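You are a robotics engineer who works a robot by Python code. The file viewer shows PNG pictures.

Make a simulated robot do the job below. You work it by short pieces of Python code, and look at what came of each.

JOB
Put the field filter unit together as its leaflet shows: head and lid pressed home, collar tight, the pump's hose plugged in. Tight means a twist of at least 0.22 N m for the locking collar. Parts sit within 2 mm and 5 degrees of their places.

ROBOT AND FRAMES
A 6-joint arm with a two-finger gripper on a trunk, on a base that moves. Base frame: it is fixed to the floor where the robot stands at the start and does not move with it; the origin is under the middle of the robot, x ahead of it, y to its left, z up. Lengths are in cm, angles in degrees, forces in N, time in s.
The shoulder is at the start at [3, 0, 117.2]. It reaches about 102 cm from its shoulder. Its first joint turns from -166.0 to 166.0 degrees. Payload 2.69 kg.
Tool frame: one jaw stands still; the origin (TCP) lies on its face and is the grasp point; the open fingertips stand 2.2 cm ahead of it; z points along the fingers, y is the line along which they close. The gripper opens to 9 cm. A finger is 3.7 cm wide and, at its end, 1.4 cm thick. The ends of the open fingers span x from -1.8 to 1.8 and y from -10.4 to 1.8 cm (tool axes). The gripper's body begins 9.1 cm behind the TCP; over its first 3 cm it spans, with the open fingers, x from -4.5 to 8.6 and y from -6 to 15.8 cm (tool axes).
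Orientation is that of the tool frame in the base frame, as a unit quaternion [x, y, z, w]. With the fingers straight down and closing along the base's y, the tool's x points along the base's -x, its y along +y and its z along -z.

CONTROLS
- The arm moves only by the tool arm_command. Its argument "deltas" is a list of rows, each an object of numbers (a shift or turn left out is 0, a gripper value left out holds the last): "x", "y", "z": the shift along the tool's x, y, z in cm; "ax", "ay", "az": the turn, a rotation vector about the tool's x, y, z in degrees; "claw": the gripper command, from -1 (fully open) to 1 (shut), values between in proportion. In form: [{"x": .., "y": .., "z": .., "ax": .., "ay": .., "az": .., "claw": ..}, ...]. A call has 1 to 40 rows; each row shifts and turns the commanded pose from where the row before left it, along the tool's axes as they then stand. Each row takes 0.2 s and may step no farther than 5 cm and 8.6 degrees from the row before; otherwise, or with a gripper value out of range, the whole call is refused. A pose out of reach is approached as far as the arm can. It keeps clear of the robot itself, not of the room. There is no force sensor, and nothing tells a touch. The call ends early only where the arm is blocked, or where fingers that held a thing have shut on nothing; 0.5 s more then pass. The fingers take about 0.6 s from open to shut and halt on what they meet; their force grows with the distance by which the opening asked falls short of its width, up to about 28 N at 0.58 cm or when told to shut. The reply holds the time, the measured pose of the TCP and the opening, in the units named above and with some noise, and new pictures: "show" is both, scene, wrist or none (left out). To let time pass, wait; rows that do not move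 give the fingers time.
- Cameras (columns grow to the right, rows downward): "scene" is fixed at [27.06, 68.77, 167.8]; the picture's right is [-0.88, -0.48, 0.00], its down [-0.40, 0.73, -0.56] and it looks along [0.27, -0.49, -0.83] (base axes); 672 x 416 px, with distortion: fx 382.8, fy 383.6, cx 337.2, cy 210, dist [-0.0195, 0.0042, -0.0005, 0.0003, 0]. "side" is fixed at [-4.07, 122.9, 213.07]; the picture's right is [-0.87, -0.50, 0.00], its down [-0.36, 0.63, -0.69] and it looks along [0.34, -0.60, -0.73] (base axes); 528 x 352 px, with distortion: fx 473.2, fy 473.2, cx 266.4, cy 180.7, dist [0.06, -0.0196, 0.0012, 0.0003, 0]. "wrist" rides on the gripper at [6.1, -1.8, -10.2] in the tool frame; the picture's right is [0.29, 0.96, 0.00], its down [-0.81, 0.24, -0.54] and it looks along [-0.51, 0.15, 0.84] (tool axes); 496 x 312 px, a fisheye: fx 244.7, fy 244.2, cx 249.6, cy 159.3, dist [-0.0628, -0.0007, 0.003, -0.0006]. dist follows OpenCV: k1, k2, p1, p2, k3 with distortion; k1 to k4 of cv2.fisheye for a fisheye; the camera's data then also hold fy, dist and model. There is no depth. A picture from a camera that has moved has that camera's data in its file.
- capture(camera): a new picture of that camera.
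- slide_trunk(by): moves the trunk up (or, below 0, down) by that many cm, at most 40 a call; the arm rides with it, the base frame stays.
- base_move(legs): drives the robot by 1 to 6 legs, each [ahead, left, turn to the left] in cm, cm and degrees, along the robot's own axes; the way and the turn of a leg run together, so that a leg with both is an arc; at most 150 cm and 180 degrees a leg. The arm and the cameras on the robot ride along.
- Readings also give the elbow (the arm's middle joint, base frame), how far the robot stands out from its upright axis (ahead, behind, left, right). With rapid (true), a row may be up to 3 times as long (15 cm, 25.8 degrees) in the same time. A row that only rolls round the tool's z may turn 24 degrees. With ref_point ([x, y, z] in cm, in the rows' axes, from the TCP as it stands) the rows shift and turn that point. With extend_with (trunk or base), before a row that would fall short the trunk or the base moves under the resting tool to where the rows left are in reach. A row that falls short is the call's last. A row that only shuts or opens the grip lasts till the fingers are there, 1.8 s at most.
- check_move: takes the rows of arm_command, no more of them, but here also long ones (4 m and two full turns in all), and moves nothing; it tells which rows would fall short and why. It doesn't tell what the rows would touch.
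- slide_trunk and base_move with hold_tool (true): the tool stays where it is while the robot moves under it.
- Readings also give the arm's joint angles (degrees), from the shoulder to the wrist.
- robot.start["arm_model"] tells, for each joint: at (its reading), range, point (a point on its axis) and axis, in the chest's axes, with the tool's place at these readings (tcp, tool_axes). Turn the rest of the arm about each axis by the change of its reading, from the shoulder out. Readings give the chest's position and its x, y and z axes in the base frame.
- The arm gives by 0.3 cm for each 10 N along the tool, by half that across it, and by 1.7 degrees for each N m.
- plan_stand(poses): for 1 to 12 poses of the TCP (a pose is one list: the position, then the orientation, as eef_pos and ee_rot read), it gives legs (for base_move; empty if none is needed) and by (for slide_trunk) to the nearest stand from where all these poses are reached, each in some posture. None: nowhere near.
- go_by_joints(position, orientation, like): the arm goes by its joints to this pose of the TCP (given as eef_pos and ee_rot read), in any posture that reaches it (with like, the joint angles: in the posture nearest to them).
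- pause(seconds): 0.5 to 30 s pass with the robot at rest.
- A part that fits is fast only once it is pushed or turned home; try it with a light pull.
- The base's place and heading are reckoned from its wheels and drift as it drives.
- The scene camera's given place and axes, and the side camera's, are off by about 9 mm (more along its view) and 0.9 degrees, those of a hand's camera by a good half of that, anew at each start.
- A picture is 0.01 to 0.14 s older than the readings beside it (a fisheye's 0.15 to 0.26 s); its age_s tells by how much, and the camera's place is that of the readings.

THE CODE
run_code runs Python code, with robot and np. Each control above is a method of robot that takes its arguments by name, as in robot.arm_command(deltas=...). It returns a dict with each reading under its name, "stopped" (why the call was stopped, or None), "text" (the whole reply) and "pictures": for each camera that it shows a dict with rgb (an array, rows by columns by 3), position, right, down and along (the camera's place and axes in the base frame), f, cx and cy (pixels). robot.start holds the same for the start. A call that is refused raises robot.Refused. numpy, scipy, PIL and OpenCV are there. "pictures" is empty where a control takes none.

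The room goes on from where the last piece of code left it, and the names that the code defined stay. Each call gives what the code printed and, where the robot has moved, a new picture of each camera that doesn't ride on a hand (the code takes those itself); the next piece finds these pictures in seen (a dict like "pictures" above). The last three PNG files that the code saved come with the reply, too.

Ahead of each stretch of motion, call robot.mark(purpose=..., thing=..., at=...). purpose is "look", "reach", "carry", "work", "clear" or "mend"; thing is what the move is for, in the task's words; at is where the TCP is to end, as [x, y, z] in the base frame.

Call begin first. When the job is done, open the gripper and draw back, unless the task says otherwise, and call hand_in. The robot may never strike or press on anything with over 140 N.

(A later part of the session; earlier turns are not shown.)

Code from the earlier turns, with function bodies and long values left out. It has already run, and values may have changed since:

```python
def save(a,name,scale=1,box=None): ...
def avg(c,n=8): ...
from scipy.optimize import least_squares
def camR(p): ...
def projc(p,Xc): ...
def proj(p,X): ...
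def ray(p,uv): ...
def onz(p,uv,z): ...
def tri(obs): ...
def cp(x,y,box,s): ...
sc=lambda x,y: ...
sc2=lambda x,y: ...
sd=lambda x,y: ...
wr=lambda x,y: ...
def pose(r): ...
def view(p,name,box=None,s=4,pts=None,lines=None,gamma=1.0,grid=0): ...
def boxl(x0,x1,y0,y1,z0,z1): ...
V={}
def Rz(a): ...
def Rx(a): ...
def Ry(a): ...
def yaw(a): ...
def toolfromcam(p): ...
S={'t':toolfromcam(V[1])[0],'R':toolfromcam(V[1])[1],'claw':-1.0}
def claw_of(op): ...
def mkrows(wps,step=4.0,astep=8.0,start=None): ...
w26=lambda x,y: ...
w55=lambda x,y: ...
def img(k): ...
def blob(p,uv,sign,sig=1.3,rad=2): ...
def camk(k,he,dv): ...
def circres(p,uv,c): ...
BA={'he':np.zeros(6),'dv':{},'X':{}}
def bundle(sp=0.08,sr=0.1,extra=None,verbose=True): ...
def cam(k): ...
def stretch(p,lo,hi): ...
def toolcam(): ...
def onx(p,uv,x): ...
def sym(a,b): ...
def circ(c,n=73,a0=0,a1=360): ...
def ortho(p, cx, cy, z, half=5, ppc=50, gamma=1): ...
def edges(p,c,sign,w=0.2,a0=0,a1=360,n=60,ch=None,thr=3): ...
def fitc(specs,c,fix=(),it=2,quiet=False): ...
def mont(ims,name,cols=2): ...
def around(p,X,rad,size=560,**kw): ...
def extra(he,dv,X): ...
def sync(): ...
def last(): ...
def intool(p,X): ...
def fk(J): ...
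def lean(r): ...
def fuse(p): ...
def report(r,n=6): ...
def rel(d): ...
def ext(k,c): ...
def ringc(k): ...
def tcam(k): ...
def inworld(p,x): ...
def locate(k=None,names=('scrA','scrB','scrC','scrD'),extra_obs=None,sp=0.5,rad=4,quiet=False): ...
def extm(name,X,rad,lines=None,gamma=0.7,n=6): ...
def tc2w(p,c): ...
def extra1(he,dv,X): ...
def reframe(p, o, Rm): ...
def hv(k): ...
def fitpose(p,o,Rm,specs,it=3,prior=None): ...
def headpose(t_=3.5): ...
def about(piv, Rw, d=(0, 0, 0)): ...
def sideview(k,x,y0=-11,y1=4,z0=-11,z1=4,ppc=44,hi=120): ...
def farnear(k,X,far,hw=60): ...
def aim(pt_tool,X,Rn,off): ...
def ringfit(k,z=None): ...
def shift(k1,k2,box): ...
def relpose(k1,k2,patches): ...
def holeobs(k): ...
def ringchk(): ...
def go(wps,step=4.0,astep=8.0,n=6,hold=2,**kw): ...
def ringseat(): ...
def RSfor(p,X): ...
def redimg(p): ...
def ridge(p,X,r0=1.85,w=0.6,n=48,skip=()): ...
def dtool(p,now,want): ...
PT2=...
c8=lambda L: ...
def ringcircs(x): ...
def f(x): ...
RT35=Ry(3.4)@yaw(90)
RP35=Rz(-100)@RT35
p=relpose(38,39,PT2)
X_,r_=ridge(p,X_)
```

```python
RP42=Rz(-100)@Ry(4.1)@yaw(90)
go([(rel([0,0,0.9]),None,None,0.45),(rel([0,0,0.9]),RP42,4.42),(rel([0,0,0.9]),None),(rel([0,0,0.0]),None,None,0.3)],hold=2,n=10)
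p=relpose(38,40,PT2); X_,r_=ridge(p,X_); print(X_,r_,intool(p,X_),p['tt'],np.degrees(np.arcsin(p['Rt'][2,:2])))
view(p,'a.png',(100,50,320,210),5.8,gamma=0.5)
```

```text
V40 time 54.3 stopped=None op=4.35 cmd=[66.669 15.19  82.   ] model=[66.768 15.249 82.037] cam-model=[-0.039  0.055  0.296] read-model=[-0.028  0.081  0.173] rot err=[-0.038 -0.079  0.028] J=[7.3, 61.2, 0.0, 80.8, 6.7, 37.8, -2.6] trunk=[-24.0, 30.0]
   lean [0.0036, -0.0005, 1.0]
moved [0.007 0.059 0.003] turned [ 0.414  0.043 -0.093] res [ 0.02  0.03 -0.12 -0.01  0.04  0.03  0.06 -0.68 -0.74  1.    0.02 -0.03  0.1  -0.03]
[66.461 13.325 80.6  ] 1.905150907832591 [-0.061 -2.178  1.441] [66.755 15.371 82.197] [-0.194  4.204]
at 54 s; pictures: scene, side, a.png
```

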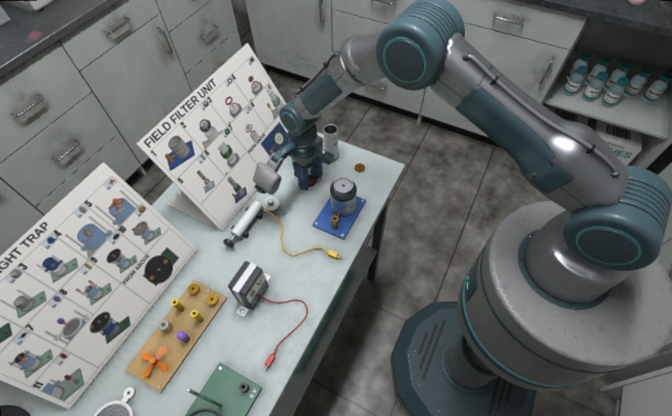

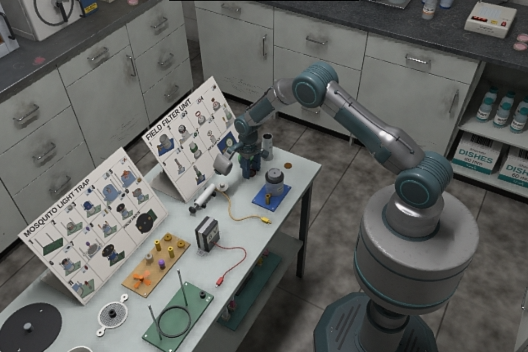

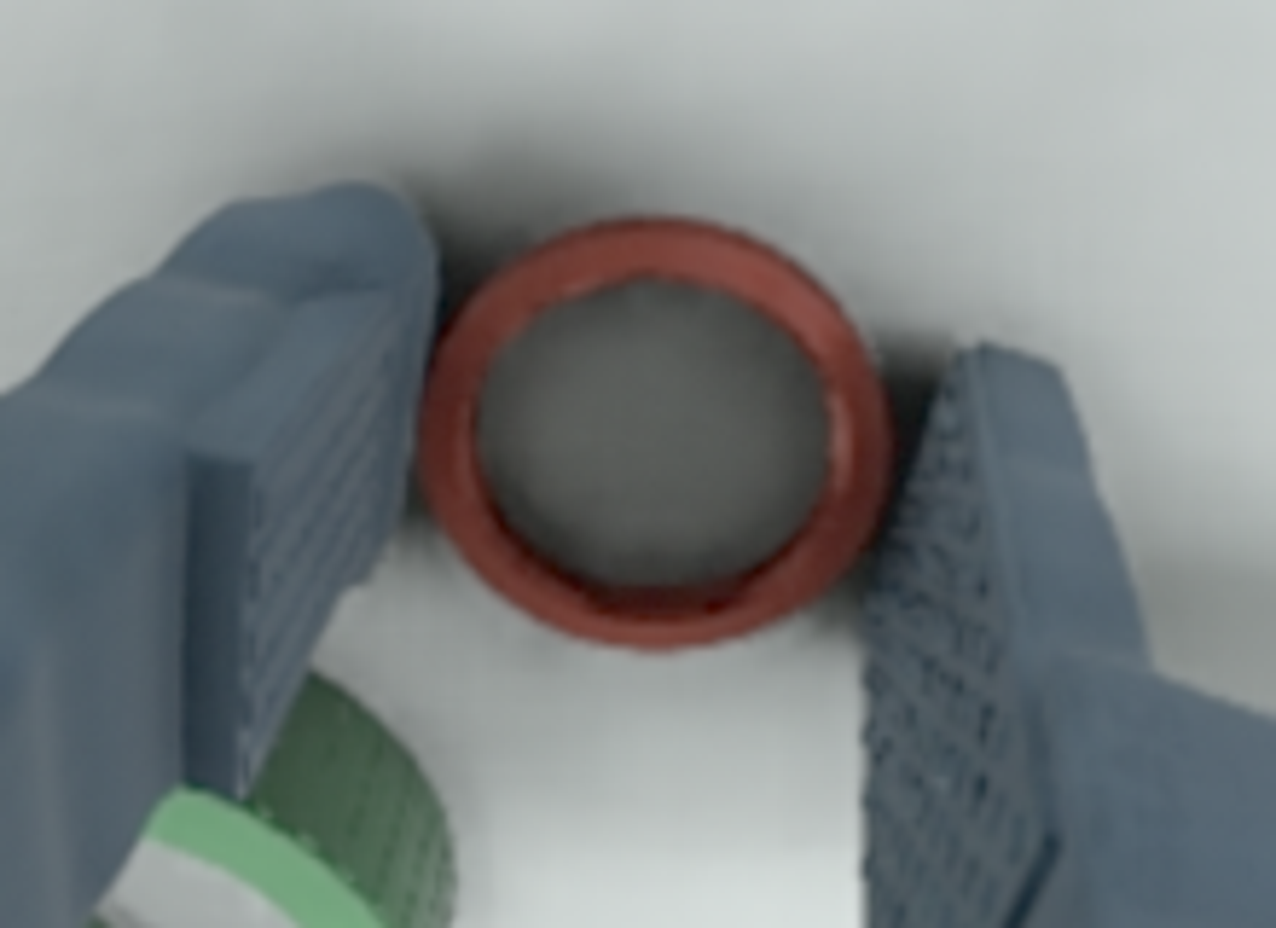

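```python
go([(rel([0,0,0]),None,3.95)],hold=2,n=10)
p=relpose(40,41,PT2); X_,r_=ridge(p,X_); print(X_,r_,intool(p,X_),p['tt'],np.degrees(np.arcsin(p['Rt'][2,:2])))
view(p,'a.png',(100,50,320,210),5.8,gamma=0.5)
```

```text
V41 time 55.3 stopped=None op=4.04 cmd=[66.669 15.19  82.   ] model=[66.751 15.241 82.049] cam-model=[-0.069 -0.057  0.395] read-model=[-0.081 -0.071  0.241] rot err=[-0.496  0.073  0.037] J=[7.3, 61.1, 0.0, 80.8, 6.0, 37.9, -1.9] trunk=[-24.0, 30.0]
   lean [0.0034, -0.0006, 1.0]
moved [-0.016 -0.094  0.062] turned [-0.364  0.218 -0.01 ] res [-0.03  0.05  0.15  0.04 -0.1   0.28 -0.05 -0.11  0.52 -0.57 -0.07  0.04  0.   -0.02]
[66.452 13.346 80.6  ] 1.8945707755028247 [-0.052 -2.058  1.525] [66.739 15.277 82.259] [-0.043  3.807]
at 55 s; pictures: scene, side, a.png
```

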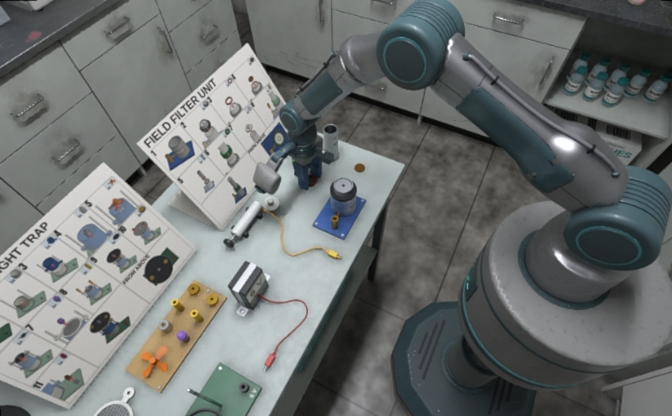

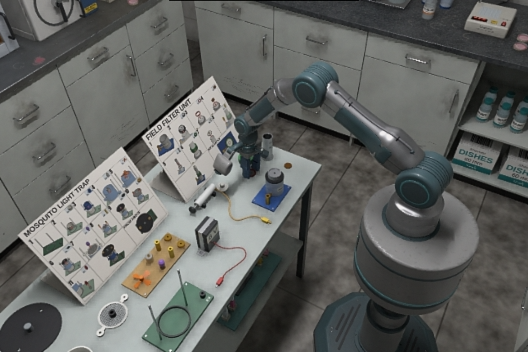

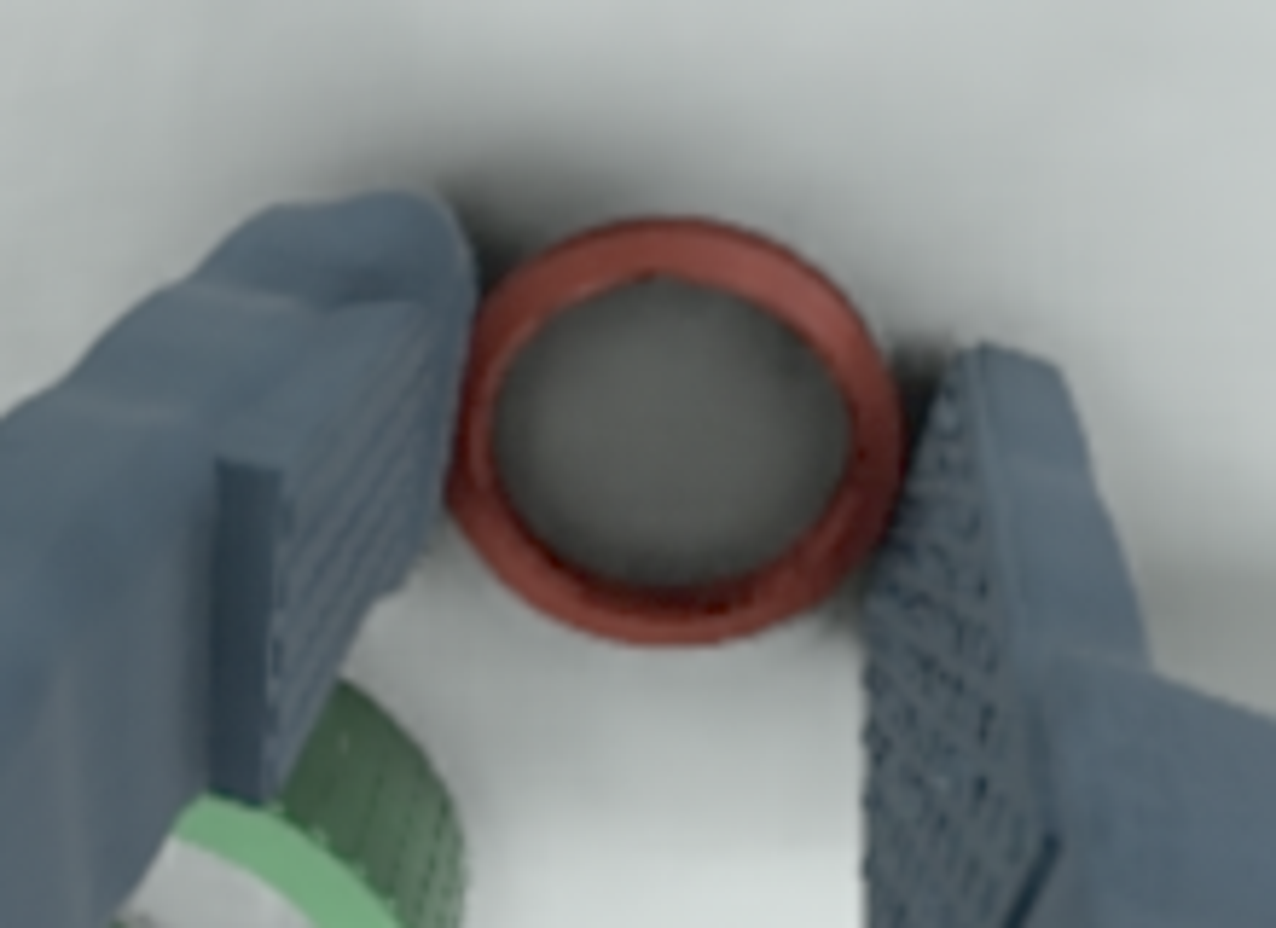

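```python
def collarfit(k,pts,z=None,r=3.0):
    p=cam(k); s=least_squares(lambda x:circres(p,np.array(pts),np.array([x[0],x[1],z,r])),[71.5,9.]); return s.x
# hand pose relative to the ring (centre z 80.535, table 80.255) in views 30..33
def poseby_ring(k,X0):
    BA['dv'][k]=np.zeros(6)
    for it in range(3):
        p=cam(k); X,r=ridge(p,X0); f=1.908/r; Xn=p['position']+(X-p['position'])*f
        BA['dv'][k][:3]+=np.array(X0)-Xn
    return cam(k)
V[31]['t']=V[31]['tr'].copy()
for k in(30,31,32,33):
    p=poseby_ring(k,[66.45,12.95,80.535]); print(k,p['tt'],V[k]['tr'])
p=cam(33)
ct=fitc([(p,dict(sign=1,w=0.4,a0=-60,a1=50))],[71.75,8.15,82.6,3.0],fix=(2,),it=3)
print([fitc([(p,dict(sign=1,w=0.4,a0=-60,a1=50)),(p,dict(sign=-1,w=0.4,a0=90,a1=150))],[*(p['position'][:2]+(ct[:2]-p['position'][:2])*(p['position'][2]-z)/(p['position'][2]-82.6)),z,3.0],fix=(2,),quiet=True) for z in(82.4,82.6,82.8)])
print('bottom',fitc([(p,dict(sign=1,w=0.5,a0=70,a1=150))],[71.75,8.15,80.255,3.0],fix=(2,3),it=3))
p=cam(31)
L=[np.array(l)@p['Rt'].T+p['tt'] for l in([[-1.85,-4.6,1],[-1.85,-6,1],[1.85,-6,1],[1.85,-4.6,1],[-1.85,-4.6,1]],)]
C=circ(ct); Ct=intool(p,C); print(Ct[np.argsort(-Ct[:,0])[:9]])
view(p,'a.png',(60,60,260,240),6,gamma=0.5,lines=[C]+L)
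mont([around(ext(k,c),inworld(cam(k),[0,-5,0.5]),3.2,size=420,gamma=0.6) for c in('scene','side') for k in(20,25,26)],'b.png',3)
```

```text
30 [66.263 14.758 86.416] [66.228 14.803 86.323]
31 [66.417 14.919 83.653] [66.378 14.826 83.708]
32 [66.36  14.767 85.529] [66.368 14.671 85.565]
33 [66.612 14.831 82.915] [66.602 14.739 83.004]
[71.923  8.183 82.6    3.014] n [51] med res 0.12
[array([72.137,  8.091, 82.4  ,  3.084]), array([71.909,  8.186, 82.6  ,  3.024]), array([71.682,  8.28 , 82.8  ,  2.964])]
[71.867  8.221 80.255  3.   ] n [60] med res 0.01
bottom [71.867  8.221 80.255  3.   ]
[[-1.56  -7.294  0.84 ]
 [-1.561 -7.557  0.831]
 [-1.583 -7.033  0.85 ]
 [-1.585 -7.819  0.823]
 [-1.627 -6.774  0.861]
 [-1.632 -8.078  0.815]
 [-1.695 -6.52   0.872]
 [-1.7   -8.331  0.808]
 [-1.784 -6.273  0.883]]
at 55 s; pictures: a.png, b.png
```

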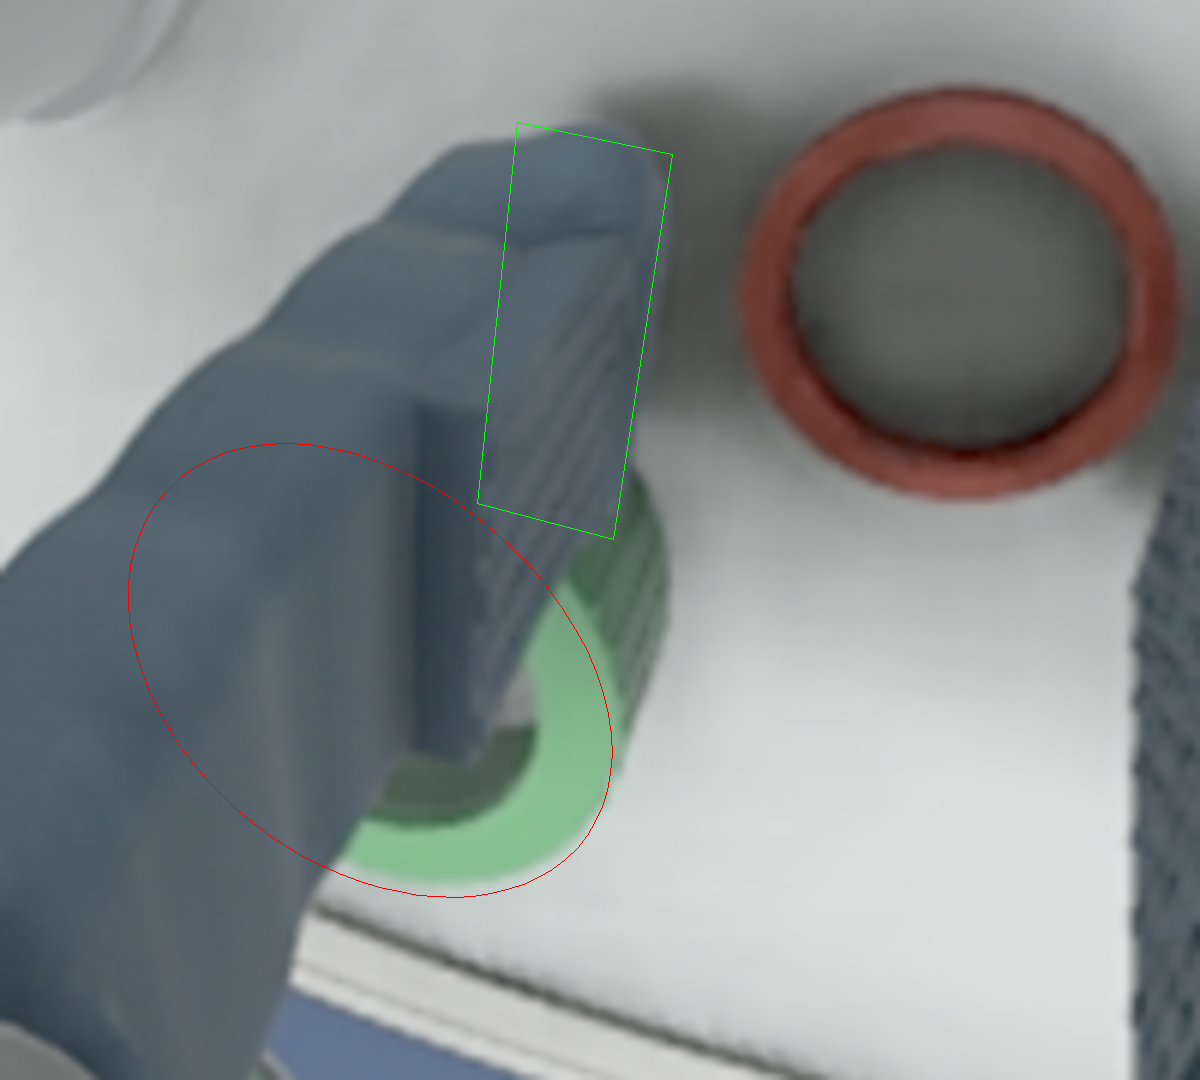

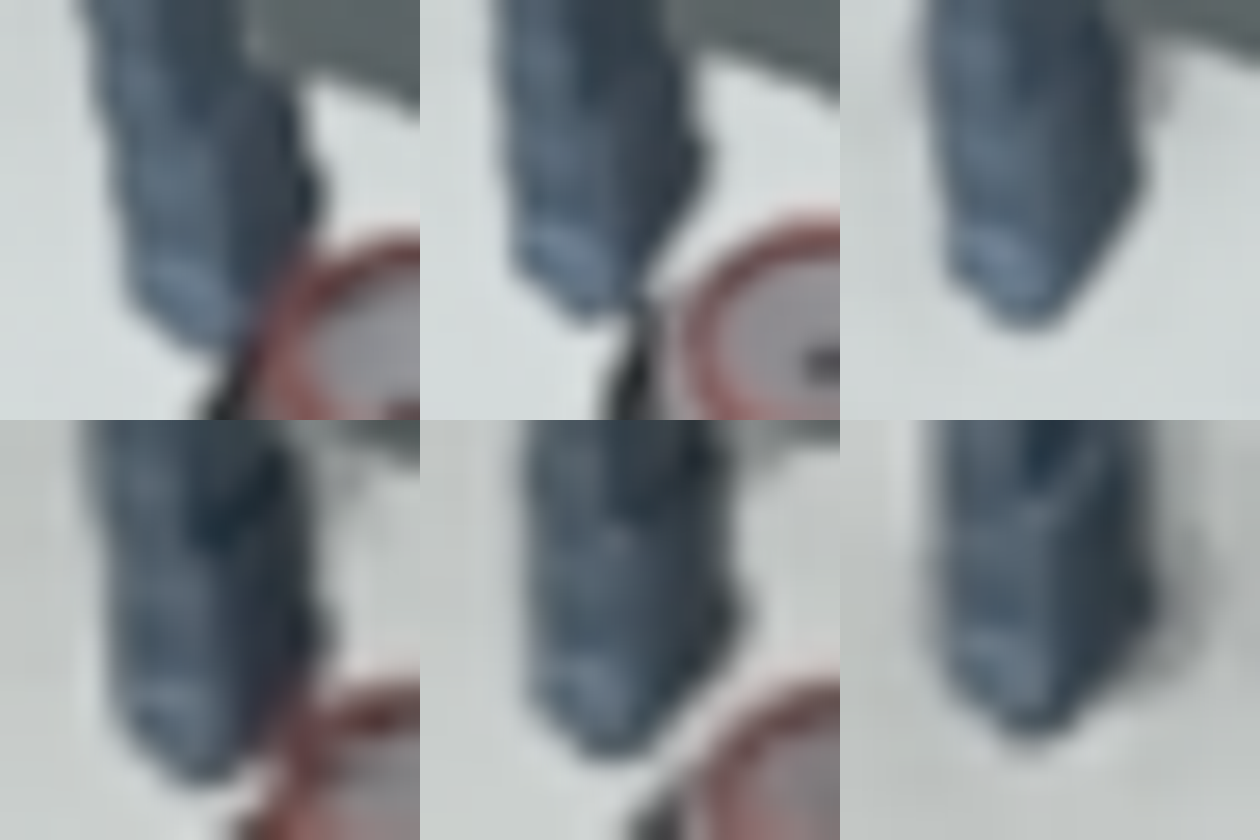

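```python
dy=np.array([-0.174,-0.985,0])
go([(rel([0,0,0.8]),None,None,0.4),(rel([0,0,0.8]),None,4.42),(rel([0,0,0.25]),None,None,0.28),(rel(dy*0.42+[0,0,0.25]),None,None,0.11),(rel(dy*0.46+[0,0,0.0]),None,None,0.13)],hold=2,n=10)
p=relpose(40,42,PT2); X_,r_=ridge(p,X_); print(X_,r_,intool(p,X_),p['tt'],np.degrees(np.arcsin(p['Rt'][2,:2])))
view(p,'a.png',(100,50,320,210),5.8,gamma=0.5)
```

```text
V42 time 58.2 stopped=None op=4.42 cmd=[66.588 14.737 82.   ] model=[66.688 14.812 82.038] cam-model=[-0.005  0.071  0.37 ] read-model=[0.022 0.098 0.132] rot err=[-0.012 -0.211 -0.014] J=[7.8, 61.1, 0.0, 81.0, 6.8, 37.5, -3.2] trunk=[-24.0, 30.0]
   lean [0.0036, -0.0003, 1.0]
moved [-0.072 -0.465  0.015] turned [ 0.012 -0.082  0.079] res [-0.07  0.26  0.27 -0.05 -0.17 -0.03  0.86 -0.28 -0.75  0.09 -0.02  0.02  0.1  -0.  ]
[66.424 13.061 80.6  ] 1.9077023136986724 [-0.055 -1.976  1.47 ] [66.683 14.906 82.212] [-0.273  4.23 ]
at 58 s; pictures: scene, side, a.png
```

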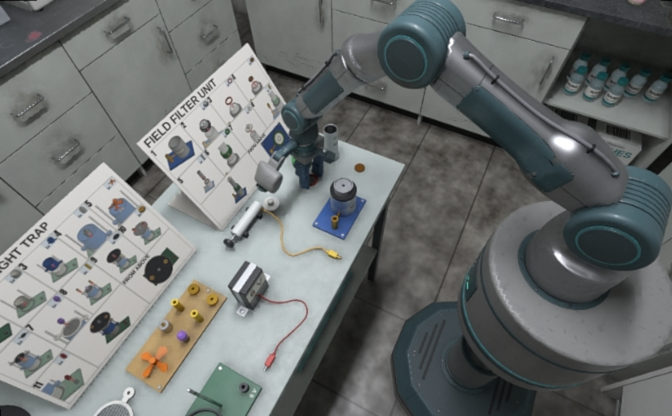

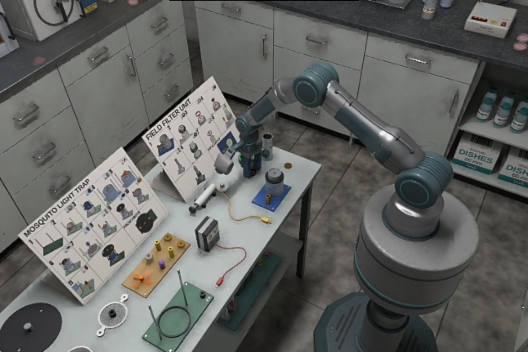

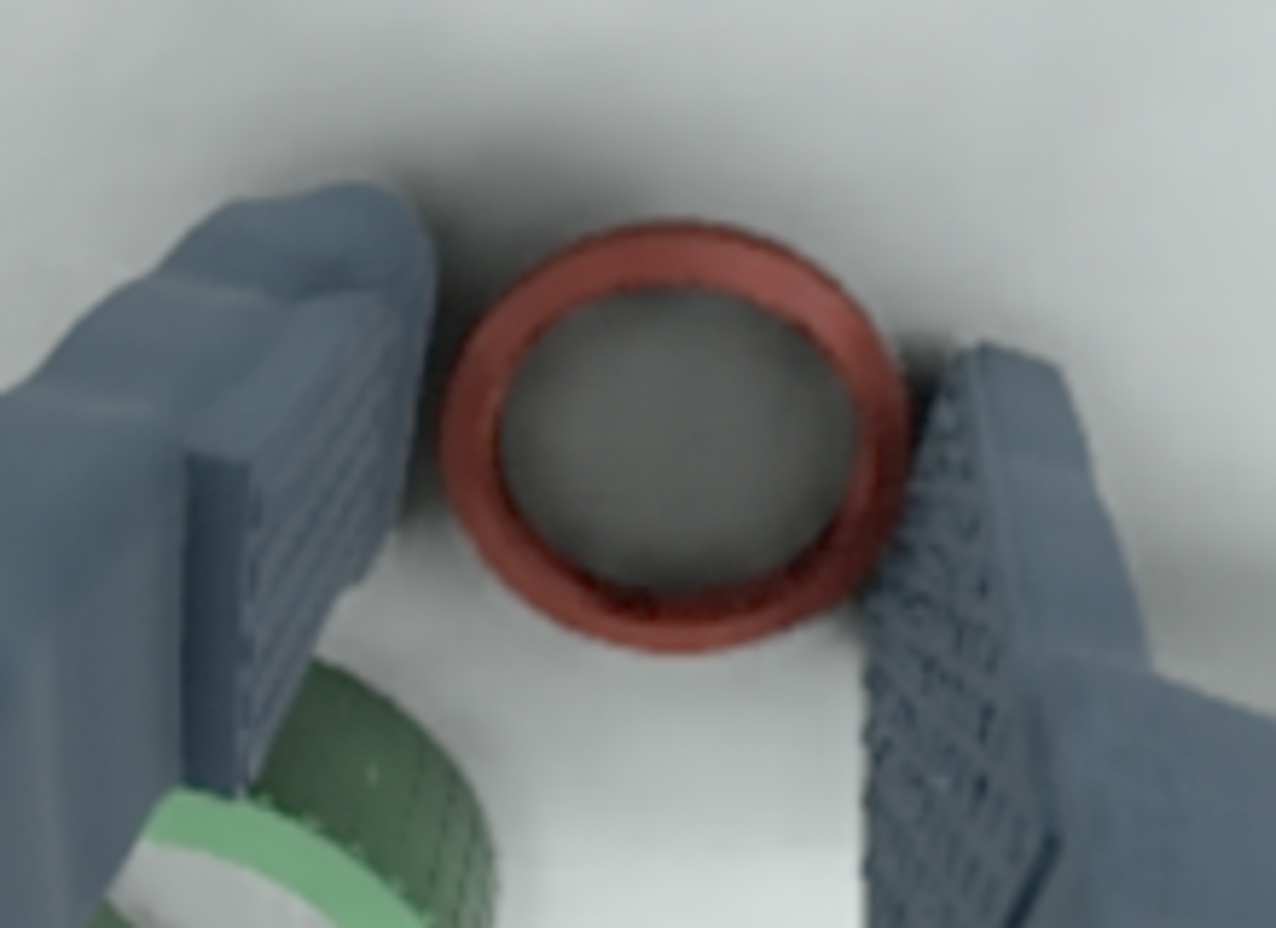

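```python
go([(rel([0,0,0]),None,3.85)],hold=2,n=10)
p=relpose(42,43,PT2); X_,r_=ridge(p,X_); print(X_,r_,intool(p,X_),p['tt'],np.degrees(np.arcsin(p['Rt'][2,:2])))
view(p,'a.png',(100,50,320,210),5.8,gamma=0.5)
```

```text
V43 time 59.2 stopped=None op=3.78 cmd=[66.588 14.737 82.   ] model=[66.638 14.804 82.077] cam-model=[-0.075  0.094  0.504] read-model=[0.052 0.026 0.263] rot err=[-0.489  0.014 -0.027] J=[7.6, 61.0, 0.0, 80.7, 5.7, 38.0, -2.1] trunk=[-24.0, 30.0]
   lean [0.003, -0.0004, 1.0]
moved [ 0.016 -0.074  0.138] turned [-0.42   0.389 -0.1  ] res [-0.02  0.13  0.11  0.04 -0.08  0.46 -0.12 -0.29  0.1  -0.08 -0.03  0.04  0.05 -0.15]
[66.447 13.065 80.6  ] 1.905221111765822 [-0.061 -1.894  1.629] [66.699 14.832 82.35 ] [0.037 3.748]
at 59 s; pictures: scene, side, a.png
```

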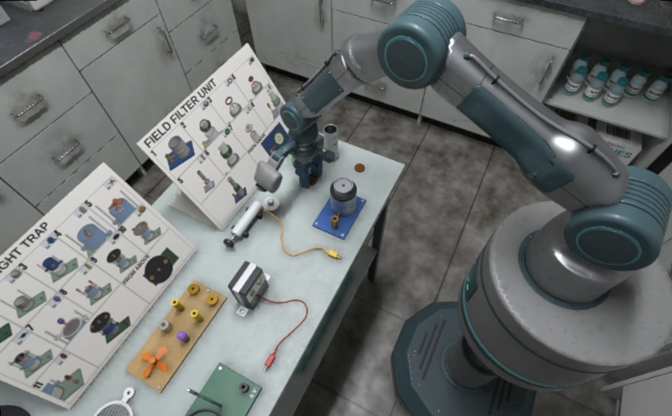

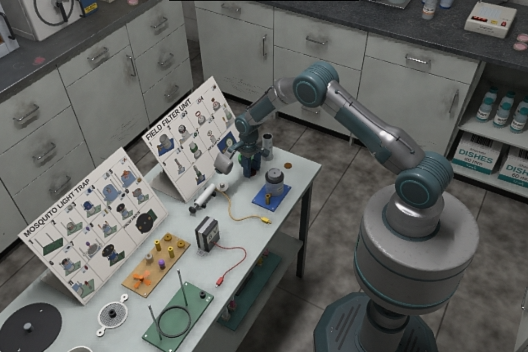

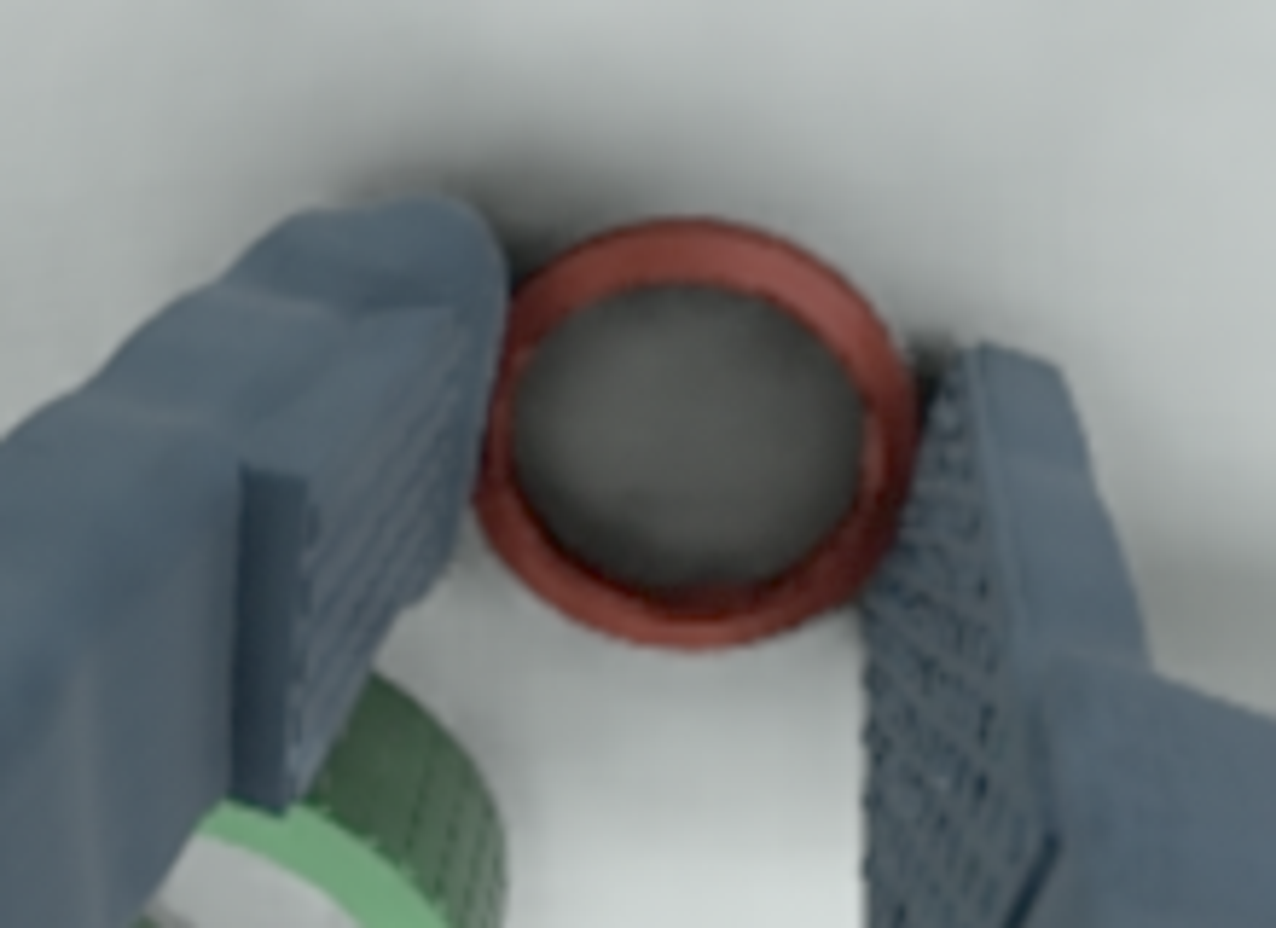

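```python
q=tcam(36)
PA=c8([(465,215),(328,570),(335,700),(355,820),(385,890),(415,907),(440,177),(400,200)])
PB=c8([(420,243),(400,258),(420,832),(390,815),(487,420),(490,560),(484,700),(468,780)])
PC=c8([(590,225),(620,340),(632,500),(625,640),(600,790),(570,870),(540,185),(510,904)])
best=least_squares(f,[0.08,-3.2,-0.43,-63,0.5,0.56,1.65,2.05],diff_step=1e-3); print(best.x,best.cost,best.fun.round(1))
Cs=ringcircs(best.x)
def chan(p,w,lo,hi):
    q=dict(p); v=np.clip((p['rgb']@np.array(w,float)-lo)/(hi-lo),0,1)*255; q['rgb']=np.repeat(v[...,None],3,2); return q
mont([view(chan(q,(.3,.59,.11),0,45),None,(162,86,216,190),9),view(q,None,(162,86,216,190),9,gamma=0.5,lines=Cs)],'a.png')
ims=[]
for k,X in((15,[52.95,38.44]),(16,[52.86,38.4]),(30,[66.45,12.95]),(32,[66.45,12.95]),(33,[66.45,12.95]),(42,[66.42,13.06])):
    ims.append(around(chan(cam(k),(.3,.59,.11),0,80),[*X,80.6],2.7,size=440))
mont(ims,'b.png',3)
mont([around(cam(14),[52.95,38.44,80.6],3,size=440),around(cam(7),[52.95,38.44,80.6],3,size=440),around(cam(26),[66.25,12.95,80.6],3,size=440)],'c.png',3)
```

```text
[  0.029  -3.2    -0.333 -62.647  -0.285   0.555   1.675   2.094] 4.779618598853394 [1.1 0.7 0.5 0.2 0.6 0.1 0.4 0.1 0.4 0.1 0.9 0.8 0.4 0.5 0.5 0.8 0.8 0.3 0.1 0.1 0.1 0.4 0.5 0.6 0.1 0.6 0.1 1.  1.1]
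at 59 s; pictures: a.png, b.png, c.png
```

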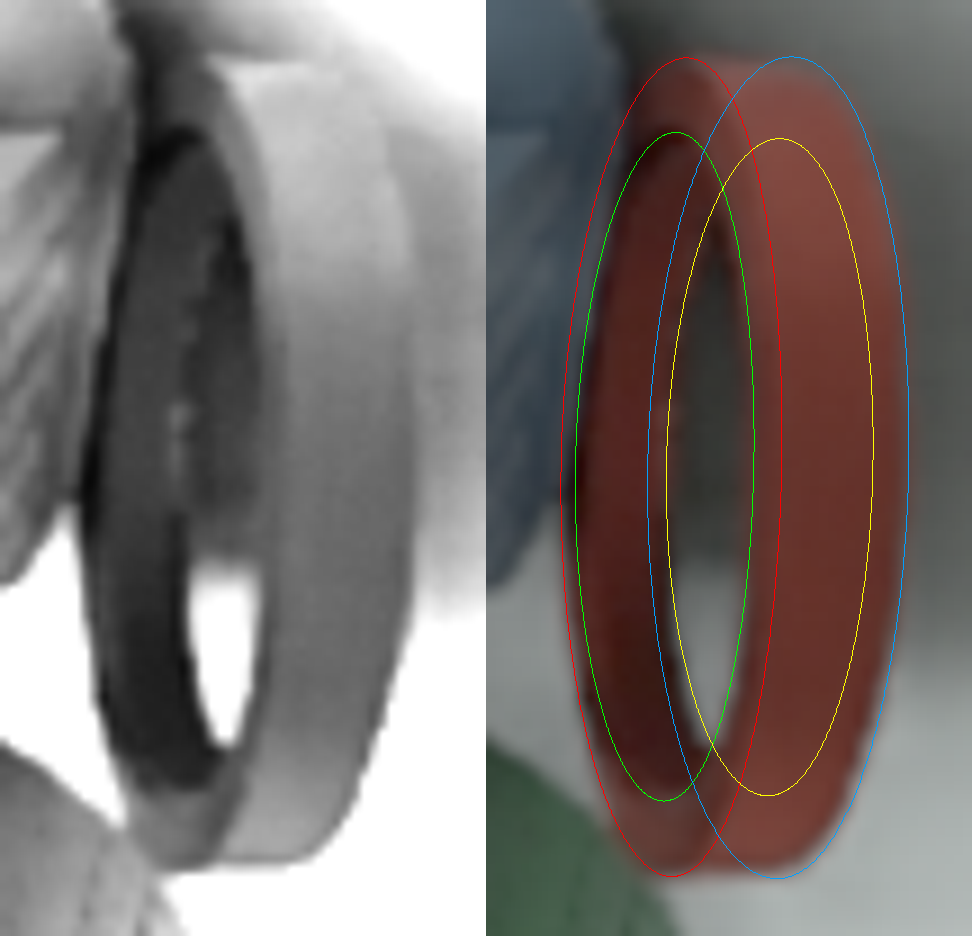

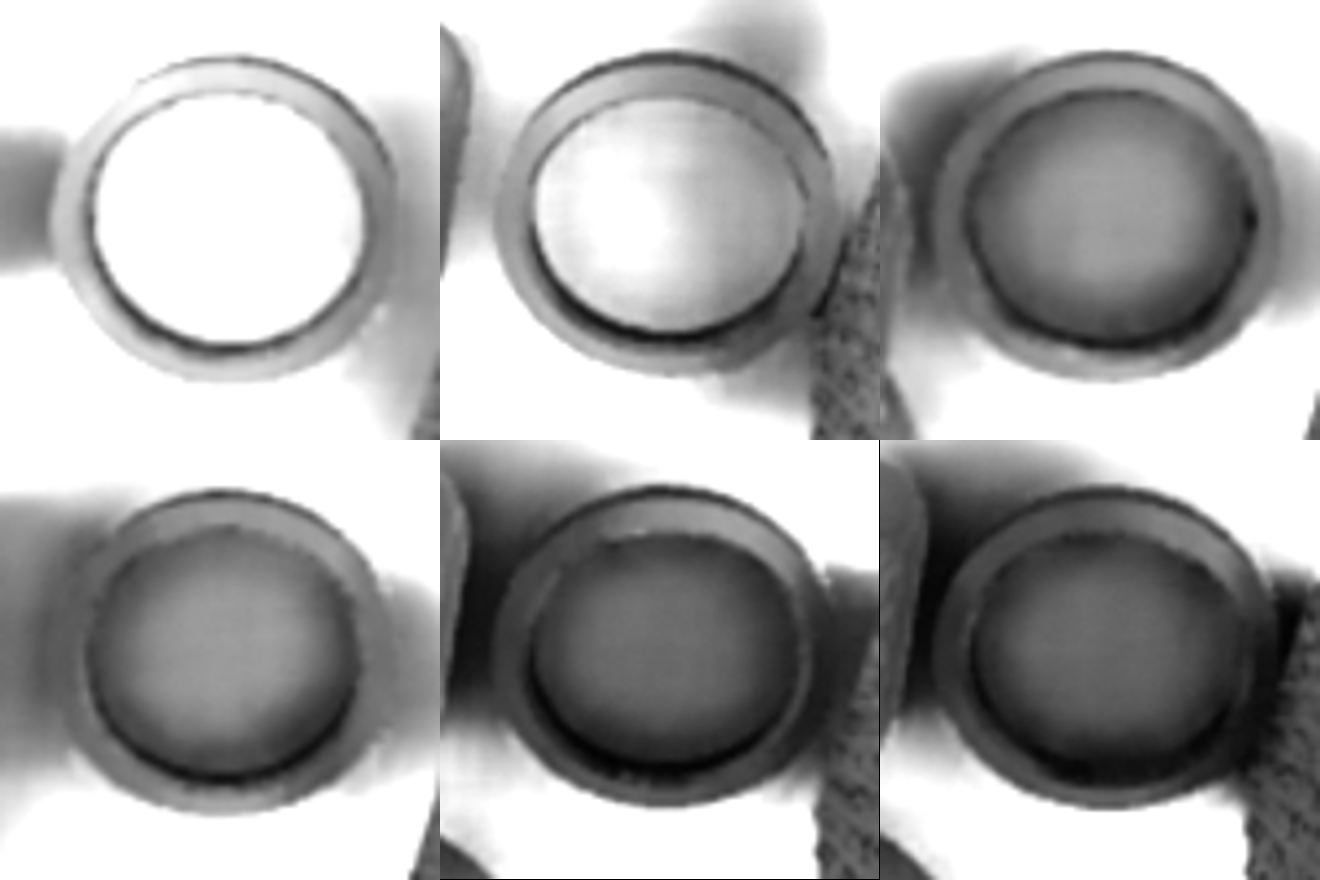

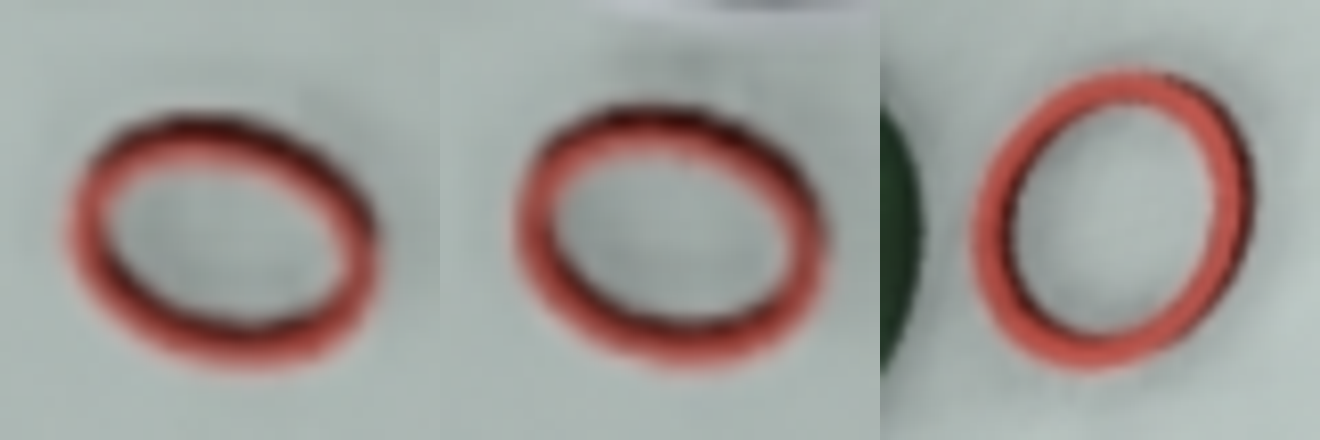

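```python
ZT=80.32
print('leaflet foot',onz(cam(33),[w26(300,634),w26(640,659)],ZT))
print('edge -X',onz(cam(26),[w26(912,5),w26(860,130),w26(800,275)],ZT),onz(cam(0),[wr(880,10),wr(1000,85)],ZT))
print('edge -Y',onz(cam(0),[wr(742,3),wr(700,110),wr(650,250)],ZT),onz(cam(1),[w26(430,3),w26(400,120),w26(378,230)],ZT))
def TR(yw,tilt): return Rz(yw-90)@Ry(tilt)@yaw(90)
def tcp_for(Xc,Rn,yoff,z):
    t=np.array([Xc[0],Xc[1],0])-Rn@np.array([-0.1,yoff,1.5]); t[2]=z; return t
RC=(V[42]['tc']+V[42]['Rc']@np.array([-0.055,-1.976,1.47]))[:2]; print(RC)
Rn=TR(-50,3.7); t1=tcp_for(RC,Rn,-2.2,82.08)
go([(rel([0,0,1.1]),None,None,0.55),(t1+[0,0,1.1],Rn,4.6),(t1,None,None,0.4)],n=10)
p=last(); X_,r_=ridge(p,[66.42,13.06,80.6]); print(X_,r_,intool(p,X_),p['tt'],np.degrees(np.arcsin(p['Rt'][2,:2])))
view(p,'a.png',s=2.6,gamma=0.6)
```

```text
leaflet foot [[78.854  3.693 80.32 ]
 [79.009 16.048 80.32 ]]
edge -X [[44.131  2.847 80.32 ]
 [44.388  9.215 80.32 ]
 [44.469 16.195 80.32 ]] [[44.047  3.979 80.32 ]
 [44.308 15.57  80.32 ]]
edge -Y [[48.019 -5.343 80.32 ]
 [56.589 -5.61  80.32 ]
 [67.523 -5.731 80.32 ]] [[53.508 -5.2   80.32 ]
 [62.2   -5.23  80.32 ]
 [70.579 -5.432 80.32 ]]
[66.319 12.89 ]
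V44 time 61.9 stopped=None op=4.58 cmd=[67.862 14.315 82.08 ] model=[67.969 14.374 82.109] cam-model=[-0.034 -0.043  0.226] read-model=[-0.059 -0.144 -0.019] rot err=[ 0.286 -0.126 -0.141] J=[7.7, 61.5, 0.0, 80.0, 5.2, 35.8, 38.4] trunk=[-24.0, 30.0]
   lean [0.0037, -0.0005, 1.0]
[66.466 13.077 80.6  ] 1.8868846581731673 [-0.034 -2.078  1.413] [67.963 14.366 82.154] [0.139 3.98 ]
at 62 s; pictures: scene, side, a.png
```

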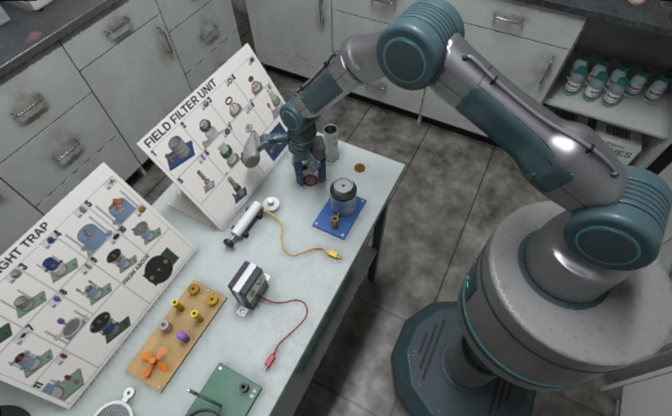

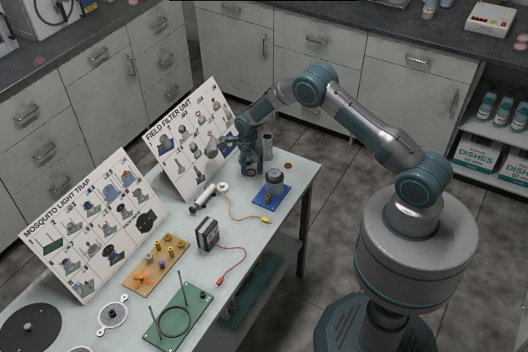

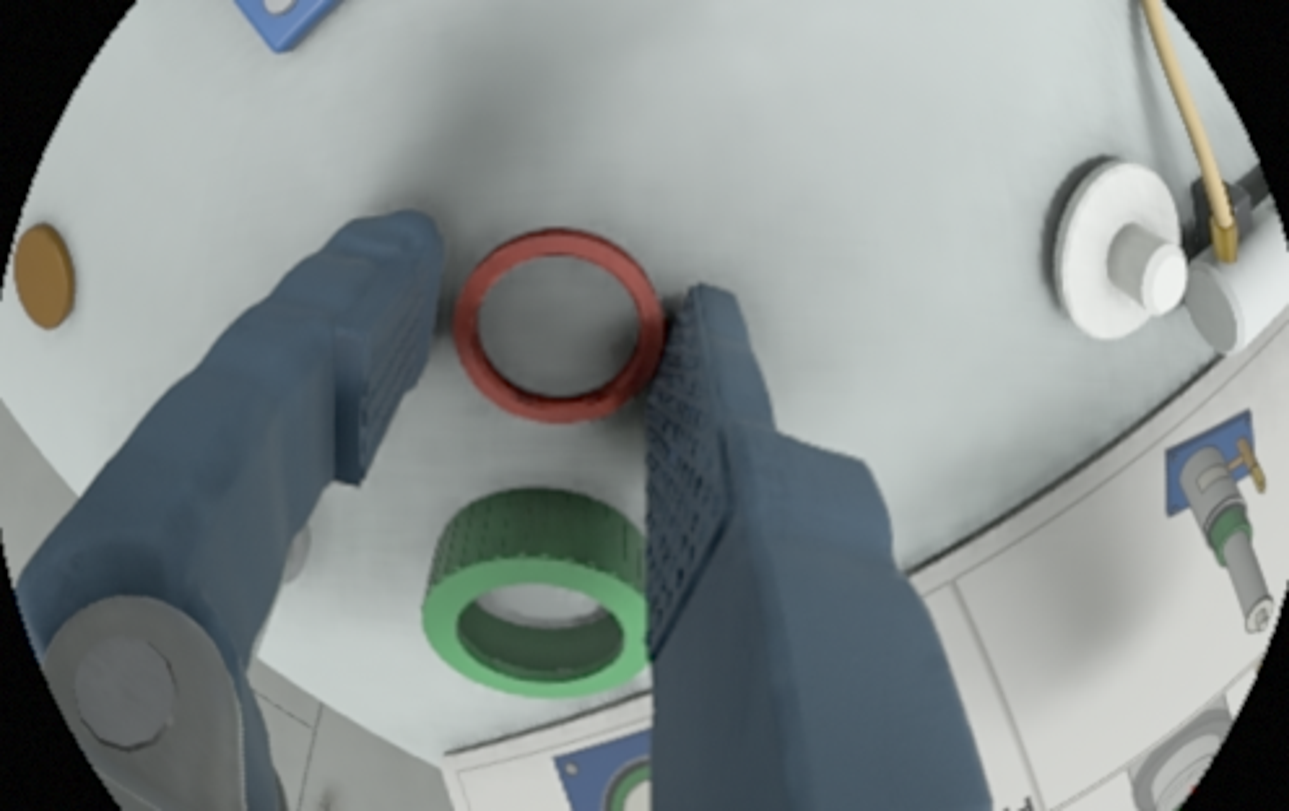

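```python
go([(rel([0,0,0]),None,3.7)],hold=1,n=10)
p=last(); X_,r_=ridge(p,X_); print(X_,r_,intool(p,X_),p['tt'],np.degrees(np.arcsin(p['Rt'][2,:2])))
view(p,'a.png',(100,50,320,210),5.8,gamma=0.5); extm('b.png',[66.4,13,81.5],5)
```

```text
V45 time 62.7 stopped=None op=3.73 cmd=[67.862 14.315 82.08 ] model=[67.904 14.374 82.163] cam-model=[ 0.036 -0.211  0.502] read-model=[-0.024 -0.154  0.447] rot err=[-0.066  0.26  -0.298] J=[7.6, 61.5, 0.0, 79.5, 4.3, 36.8, 39.3] trunk=[-24.0, 30.0]
   lean [0.0029, -0.0005, 1.0]
[66.404 13.164 80.6  ] 1.86999412905162 [ 0.061 -2.002  1.545] [67.911 14.332 82.263] [0.116 3.458]
at 63 s; pictures: scene, side, a.png, b.png
```

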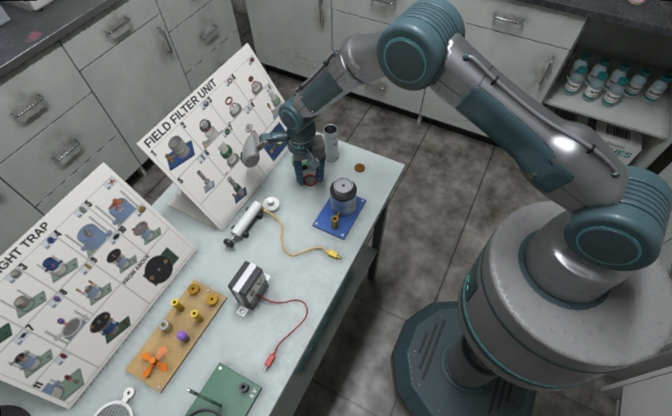

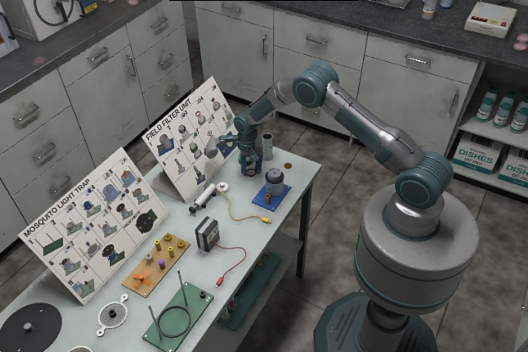

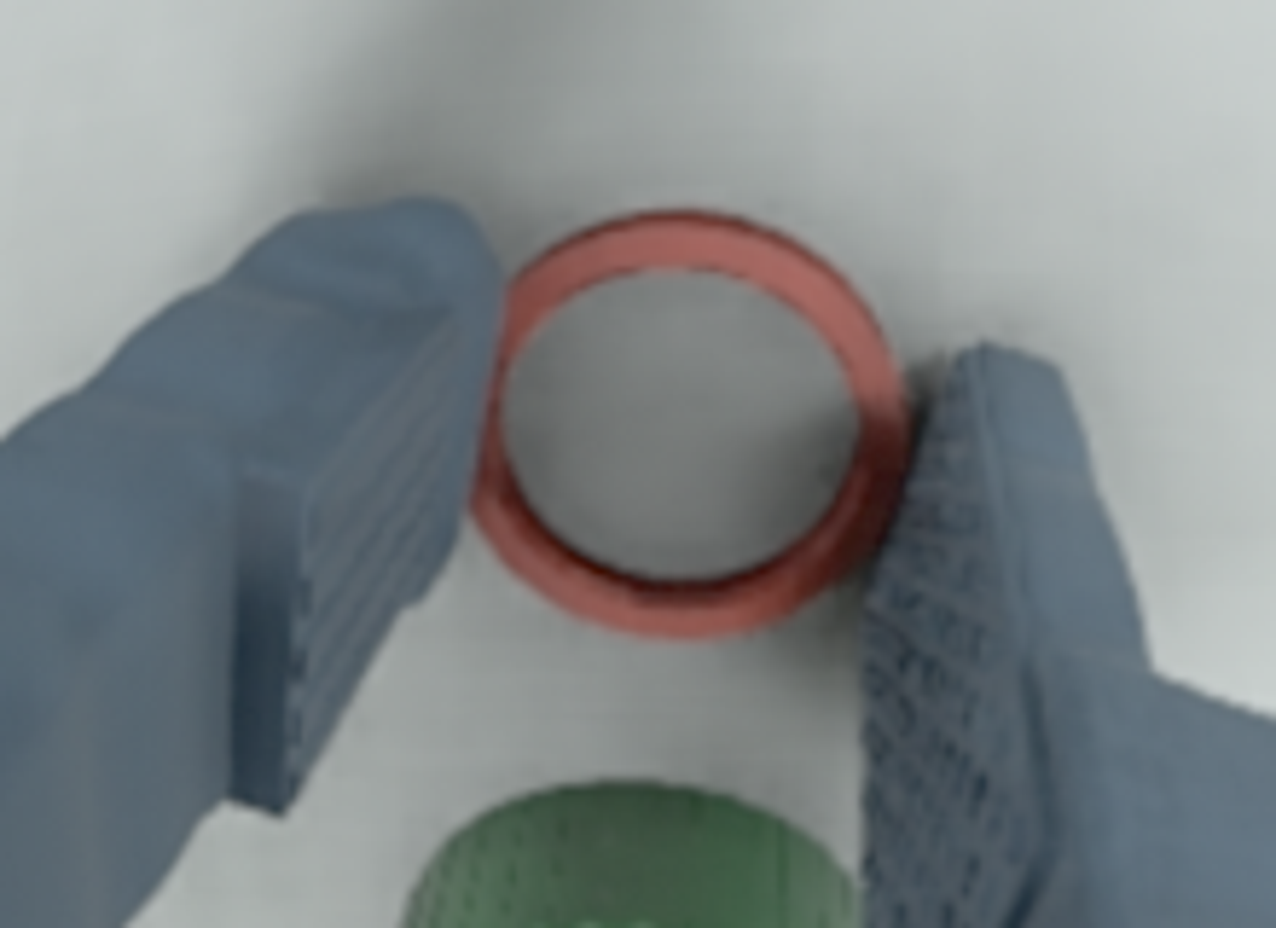

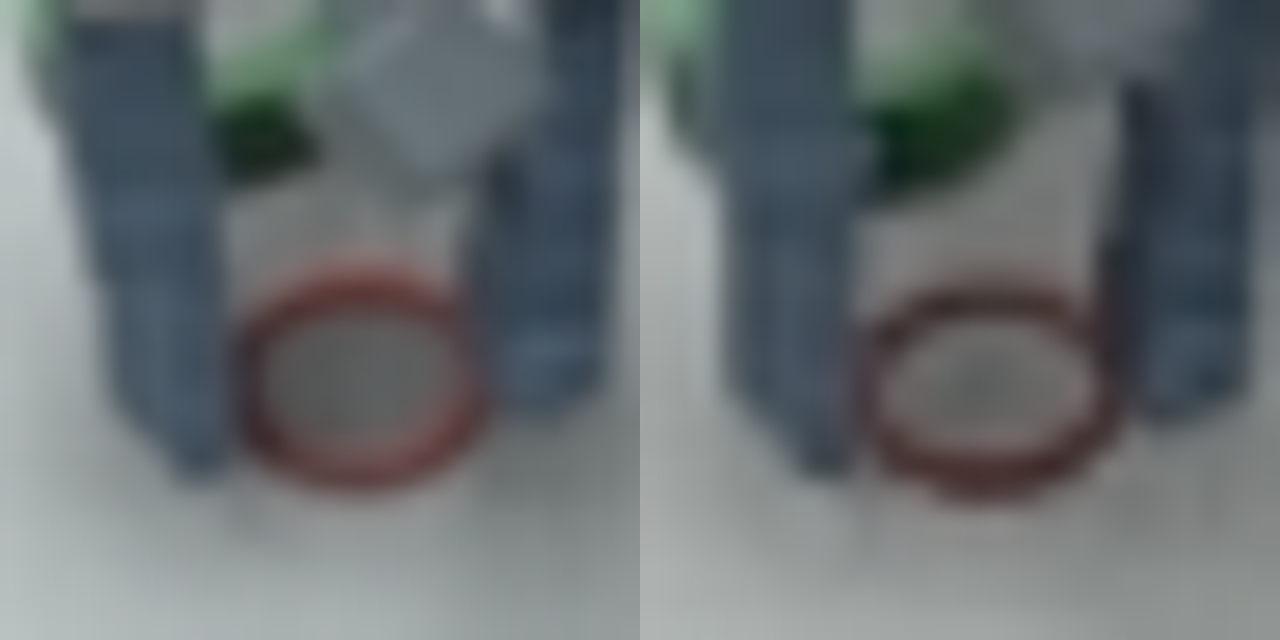

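```python
ZD=82.33
def dragwp(c,hd,st=0.6): 
    Rn=TR(hd-270,2.0); return (tcp_for(c,Rn,-1.98,ZD),Rn,None,st)
u=lambda a:np.array([np.cos(np.radians(a)),np.sin(np.radians(a))])
robot.mark(purpose='mend',thing='red sealing ring',at=[47.8,7.0,82.3])
w0=dragwp(RC-0.25*u(220),220)
go([(rel([0,0,1.0]),None,None,0.5),(w0[0]+[0,0,0.7],w0[1],4.7),w0,dragwp(RC+0.4*u(220),220,0.33),dragwp(RC+7.5*u(220),220)],n=6,hold=1)
p=last(); X_,r_=ridge(p,[*inworld(p,[0,-2,1.6])[:2],80.6]); print(X_,r_,intool(p,X_))
view(p,'a.png',s=2.6,gamma=0.7)
```

```text
V46 time 66.8 stopped=None op=4.72 cmd=[61.985  9.384 82.33 ] model=[62.092  9.418 82.357] cam-model=[-0.153  0.032  0.113] read-model=[-0.052  0.152  0.013] rot err=[ 0.206 -0.028 -0.298] J=[12.4, 56.9, 0.0, 91.0, 3.4, 30.7, 34.9] trunk=[-24.0, 30.0]
   lean [0.0037, -0.0008, 1.0]
[60.957  7.845 80.6  ] 1.8690899341726517 [-0.514 -1.924  1.707]
at 67 s; pictures: scene, side, a.png
```

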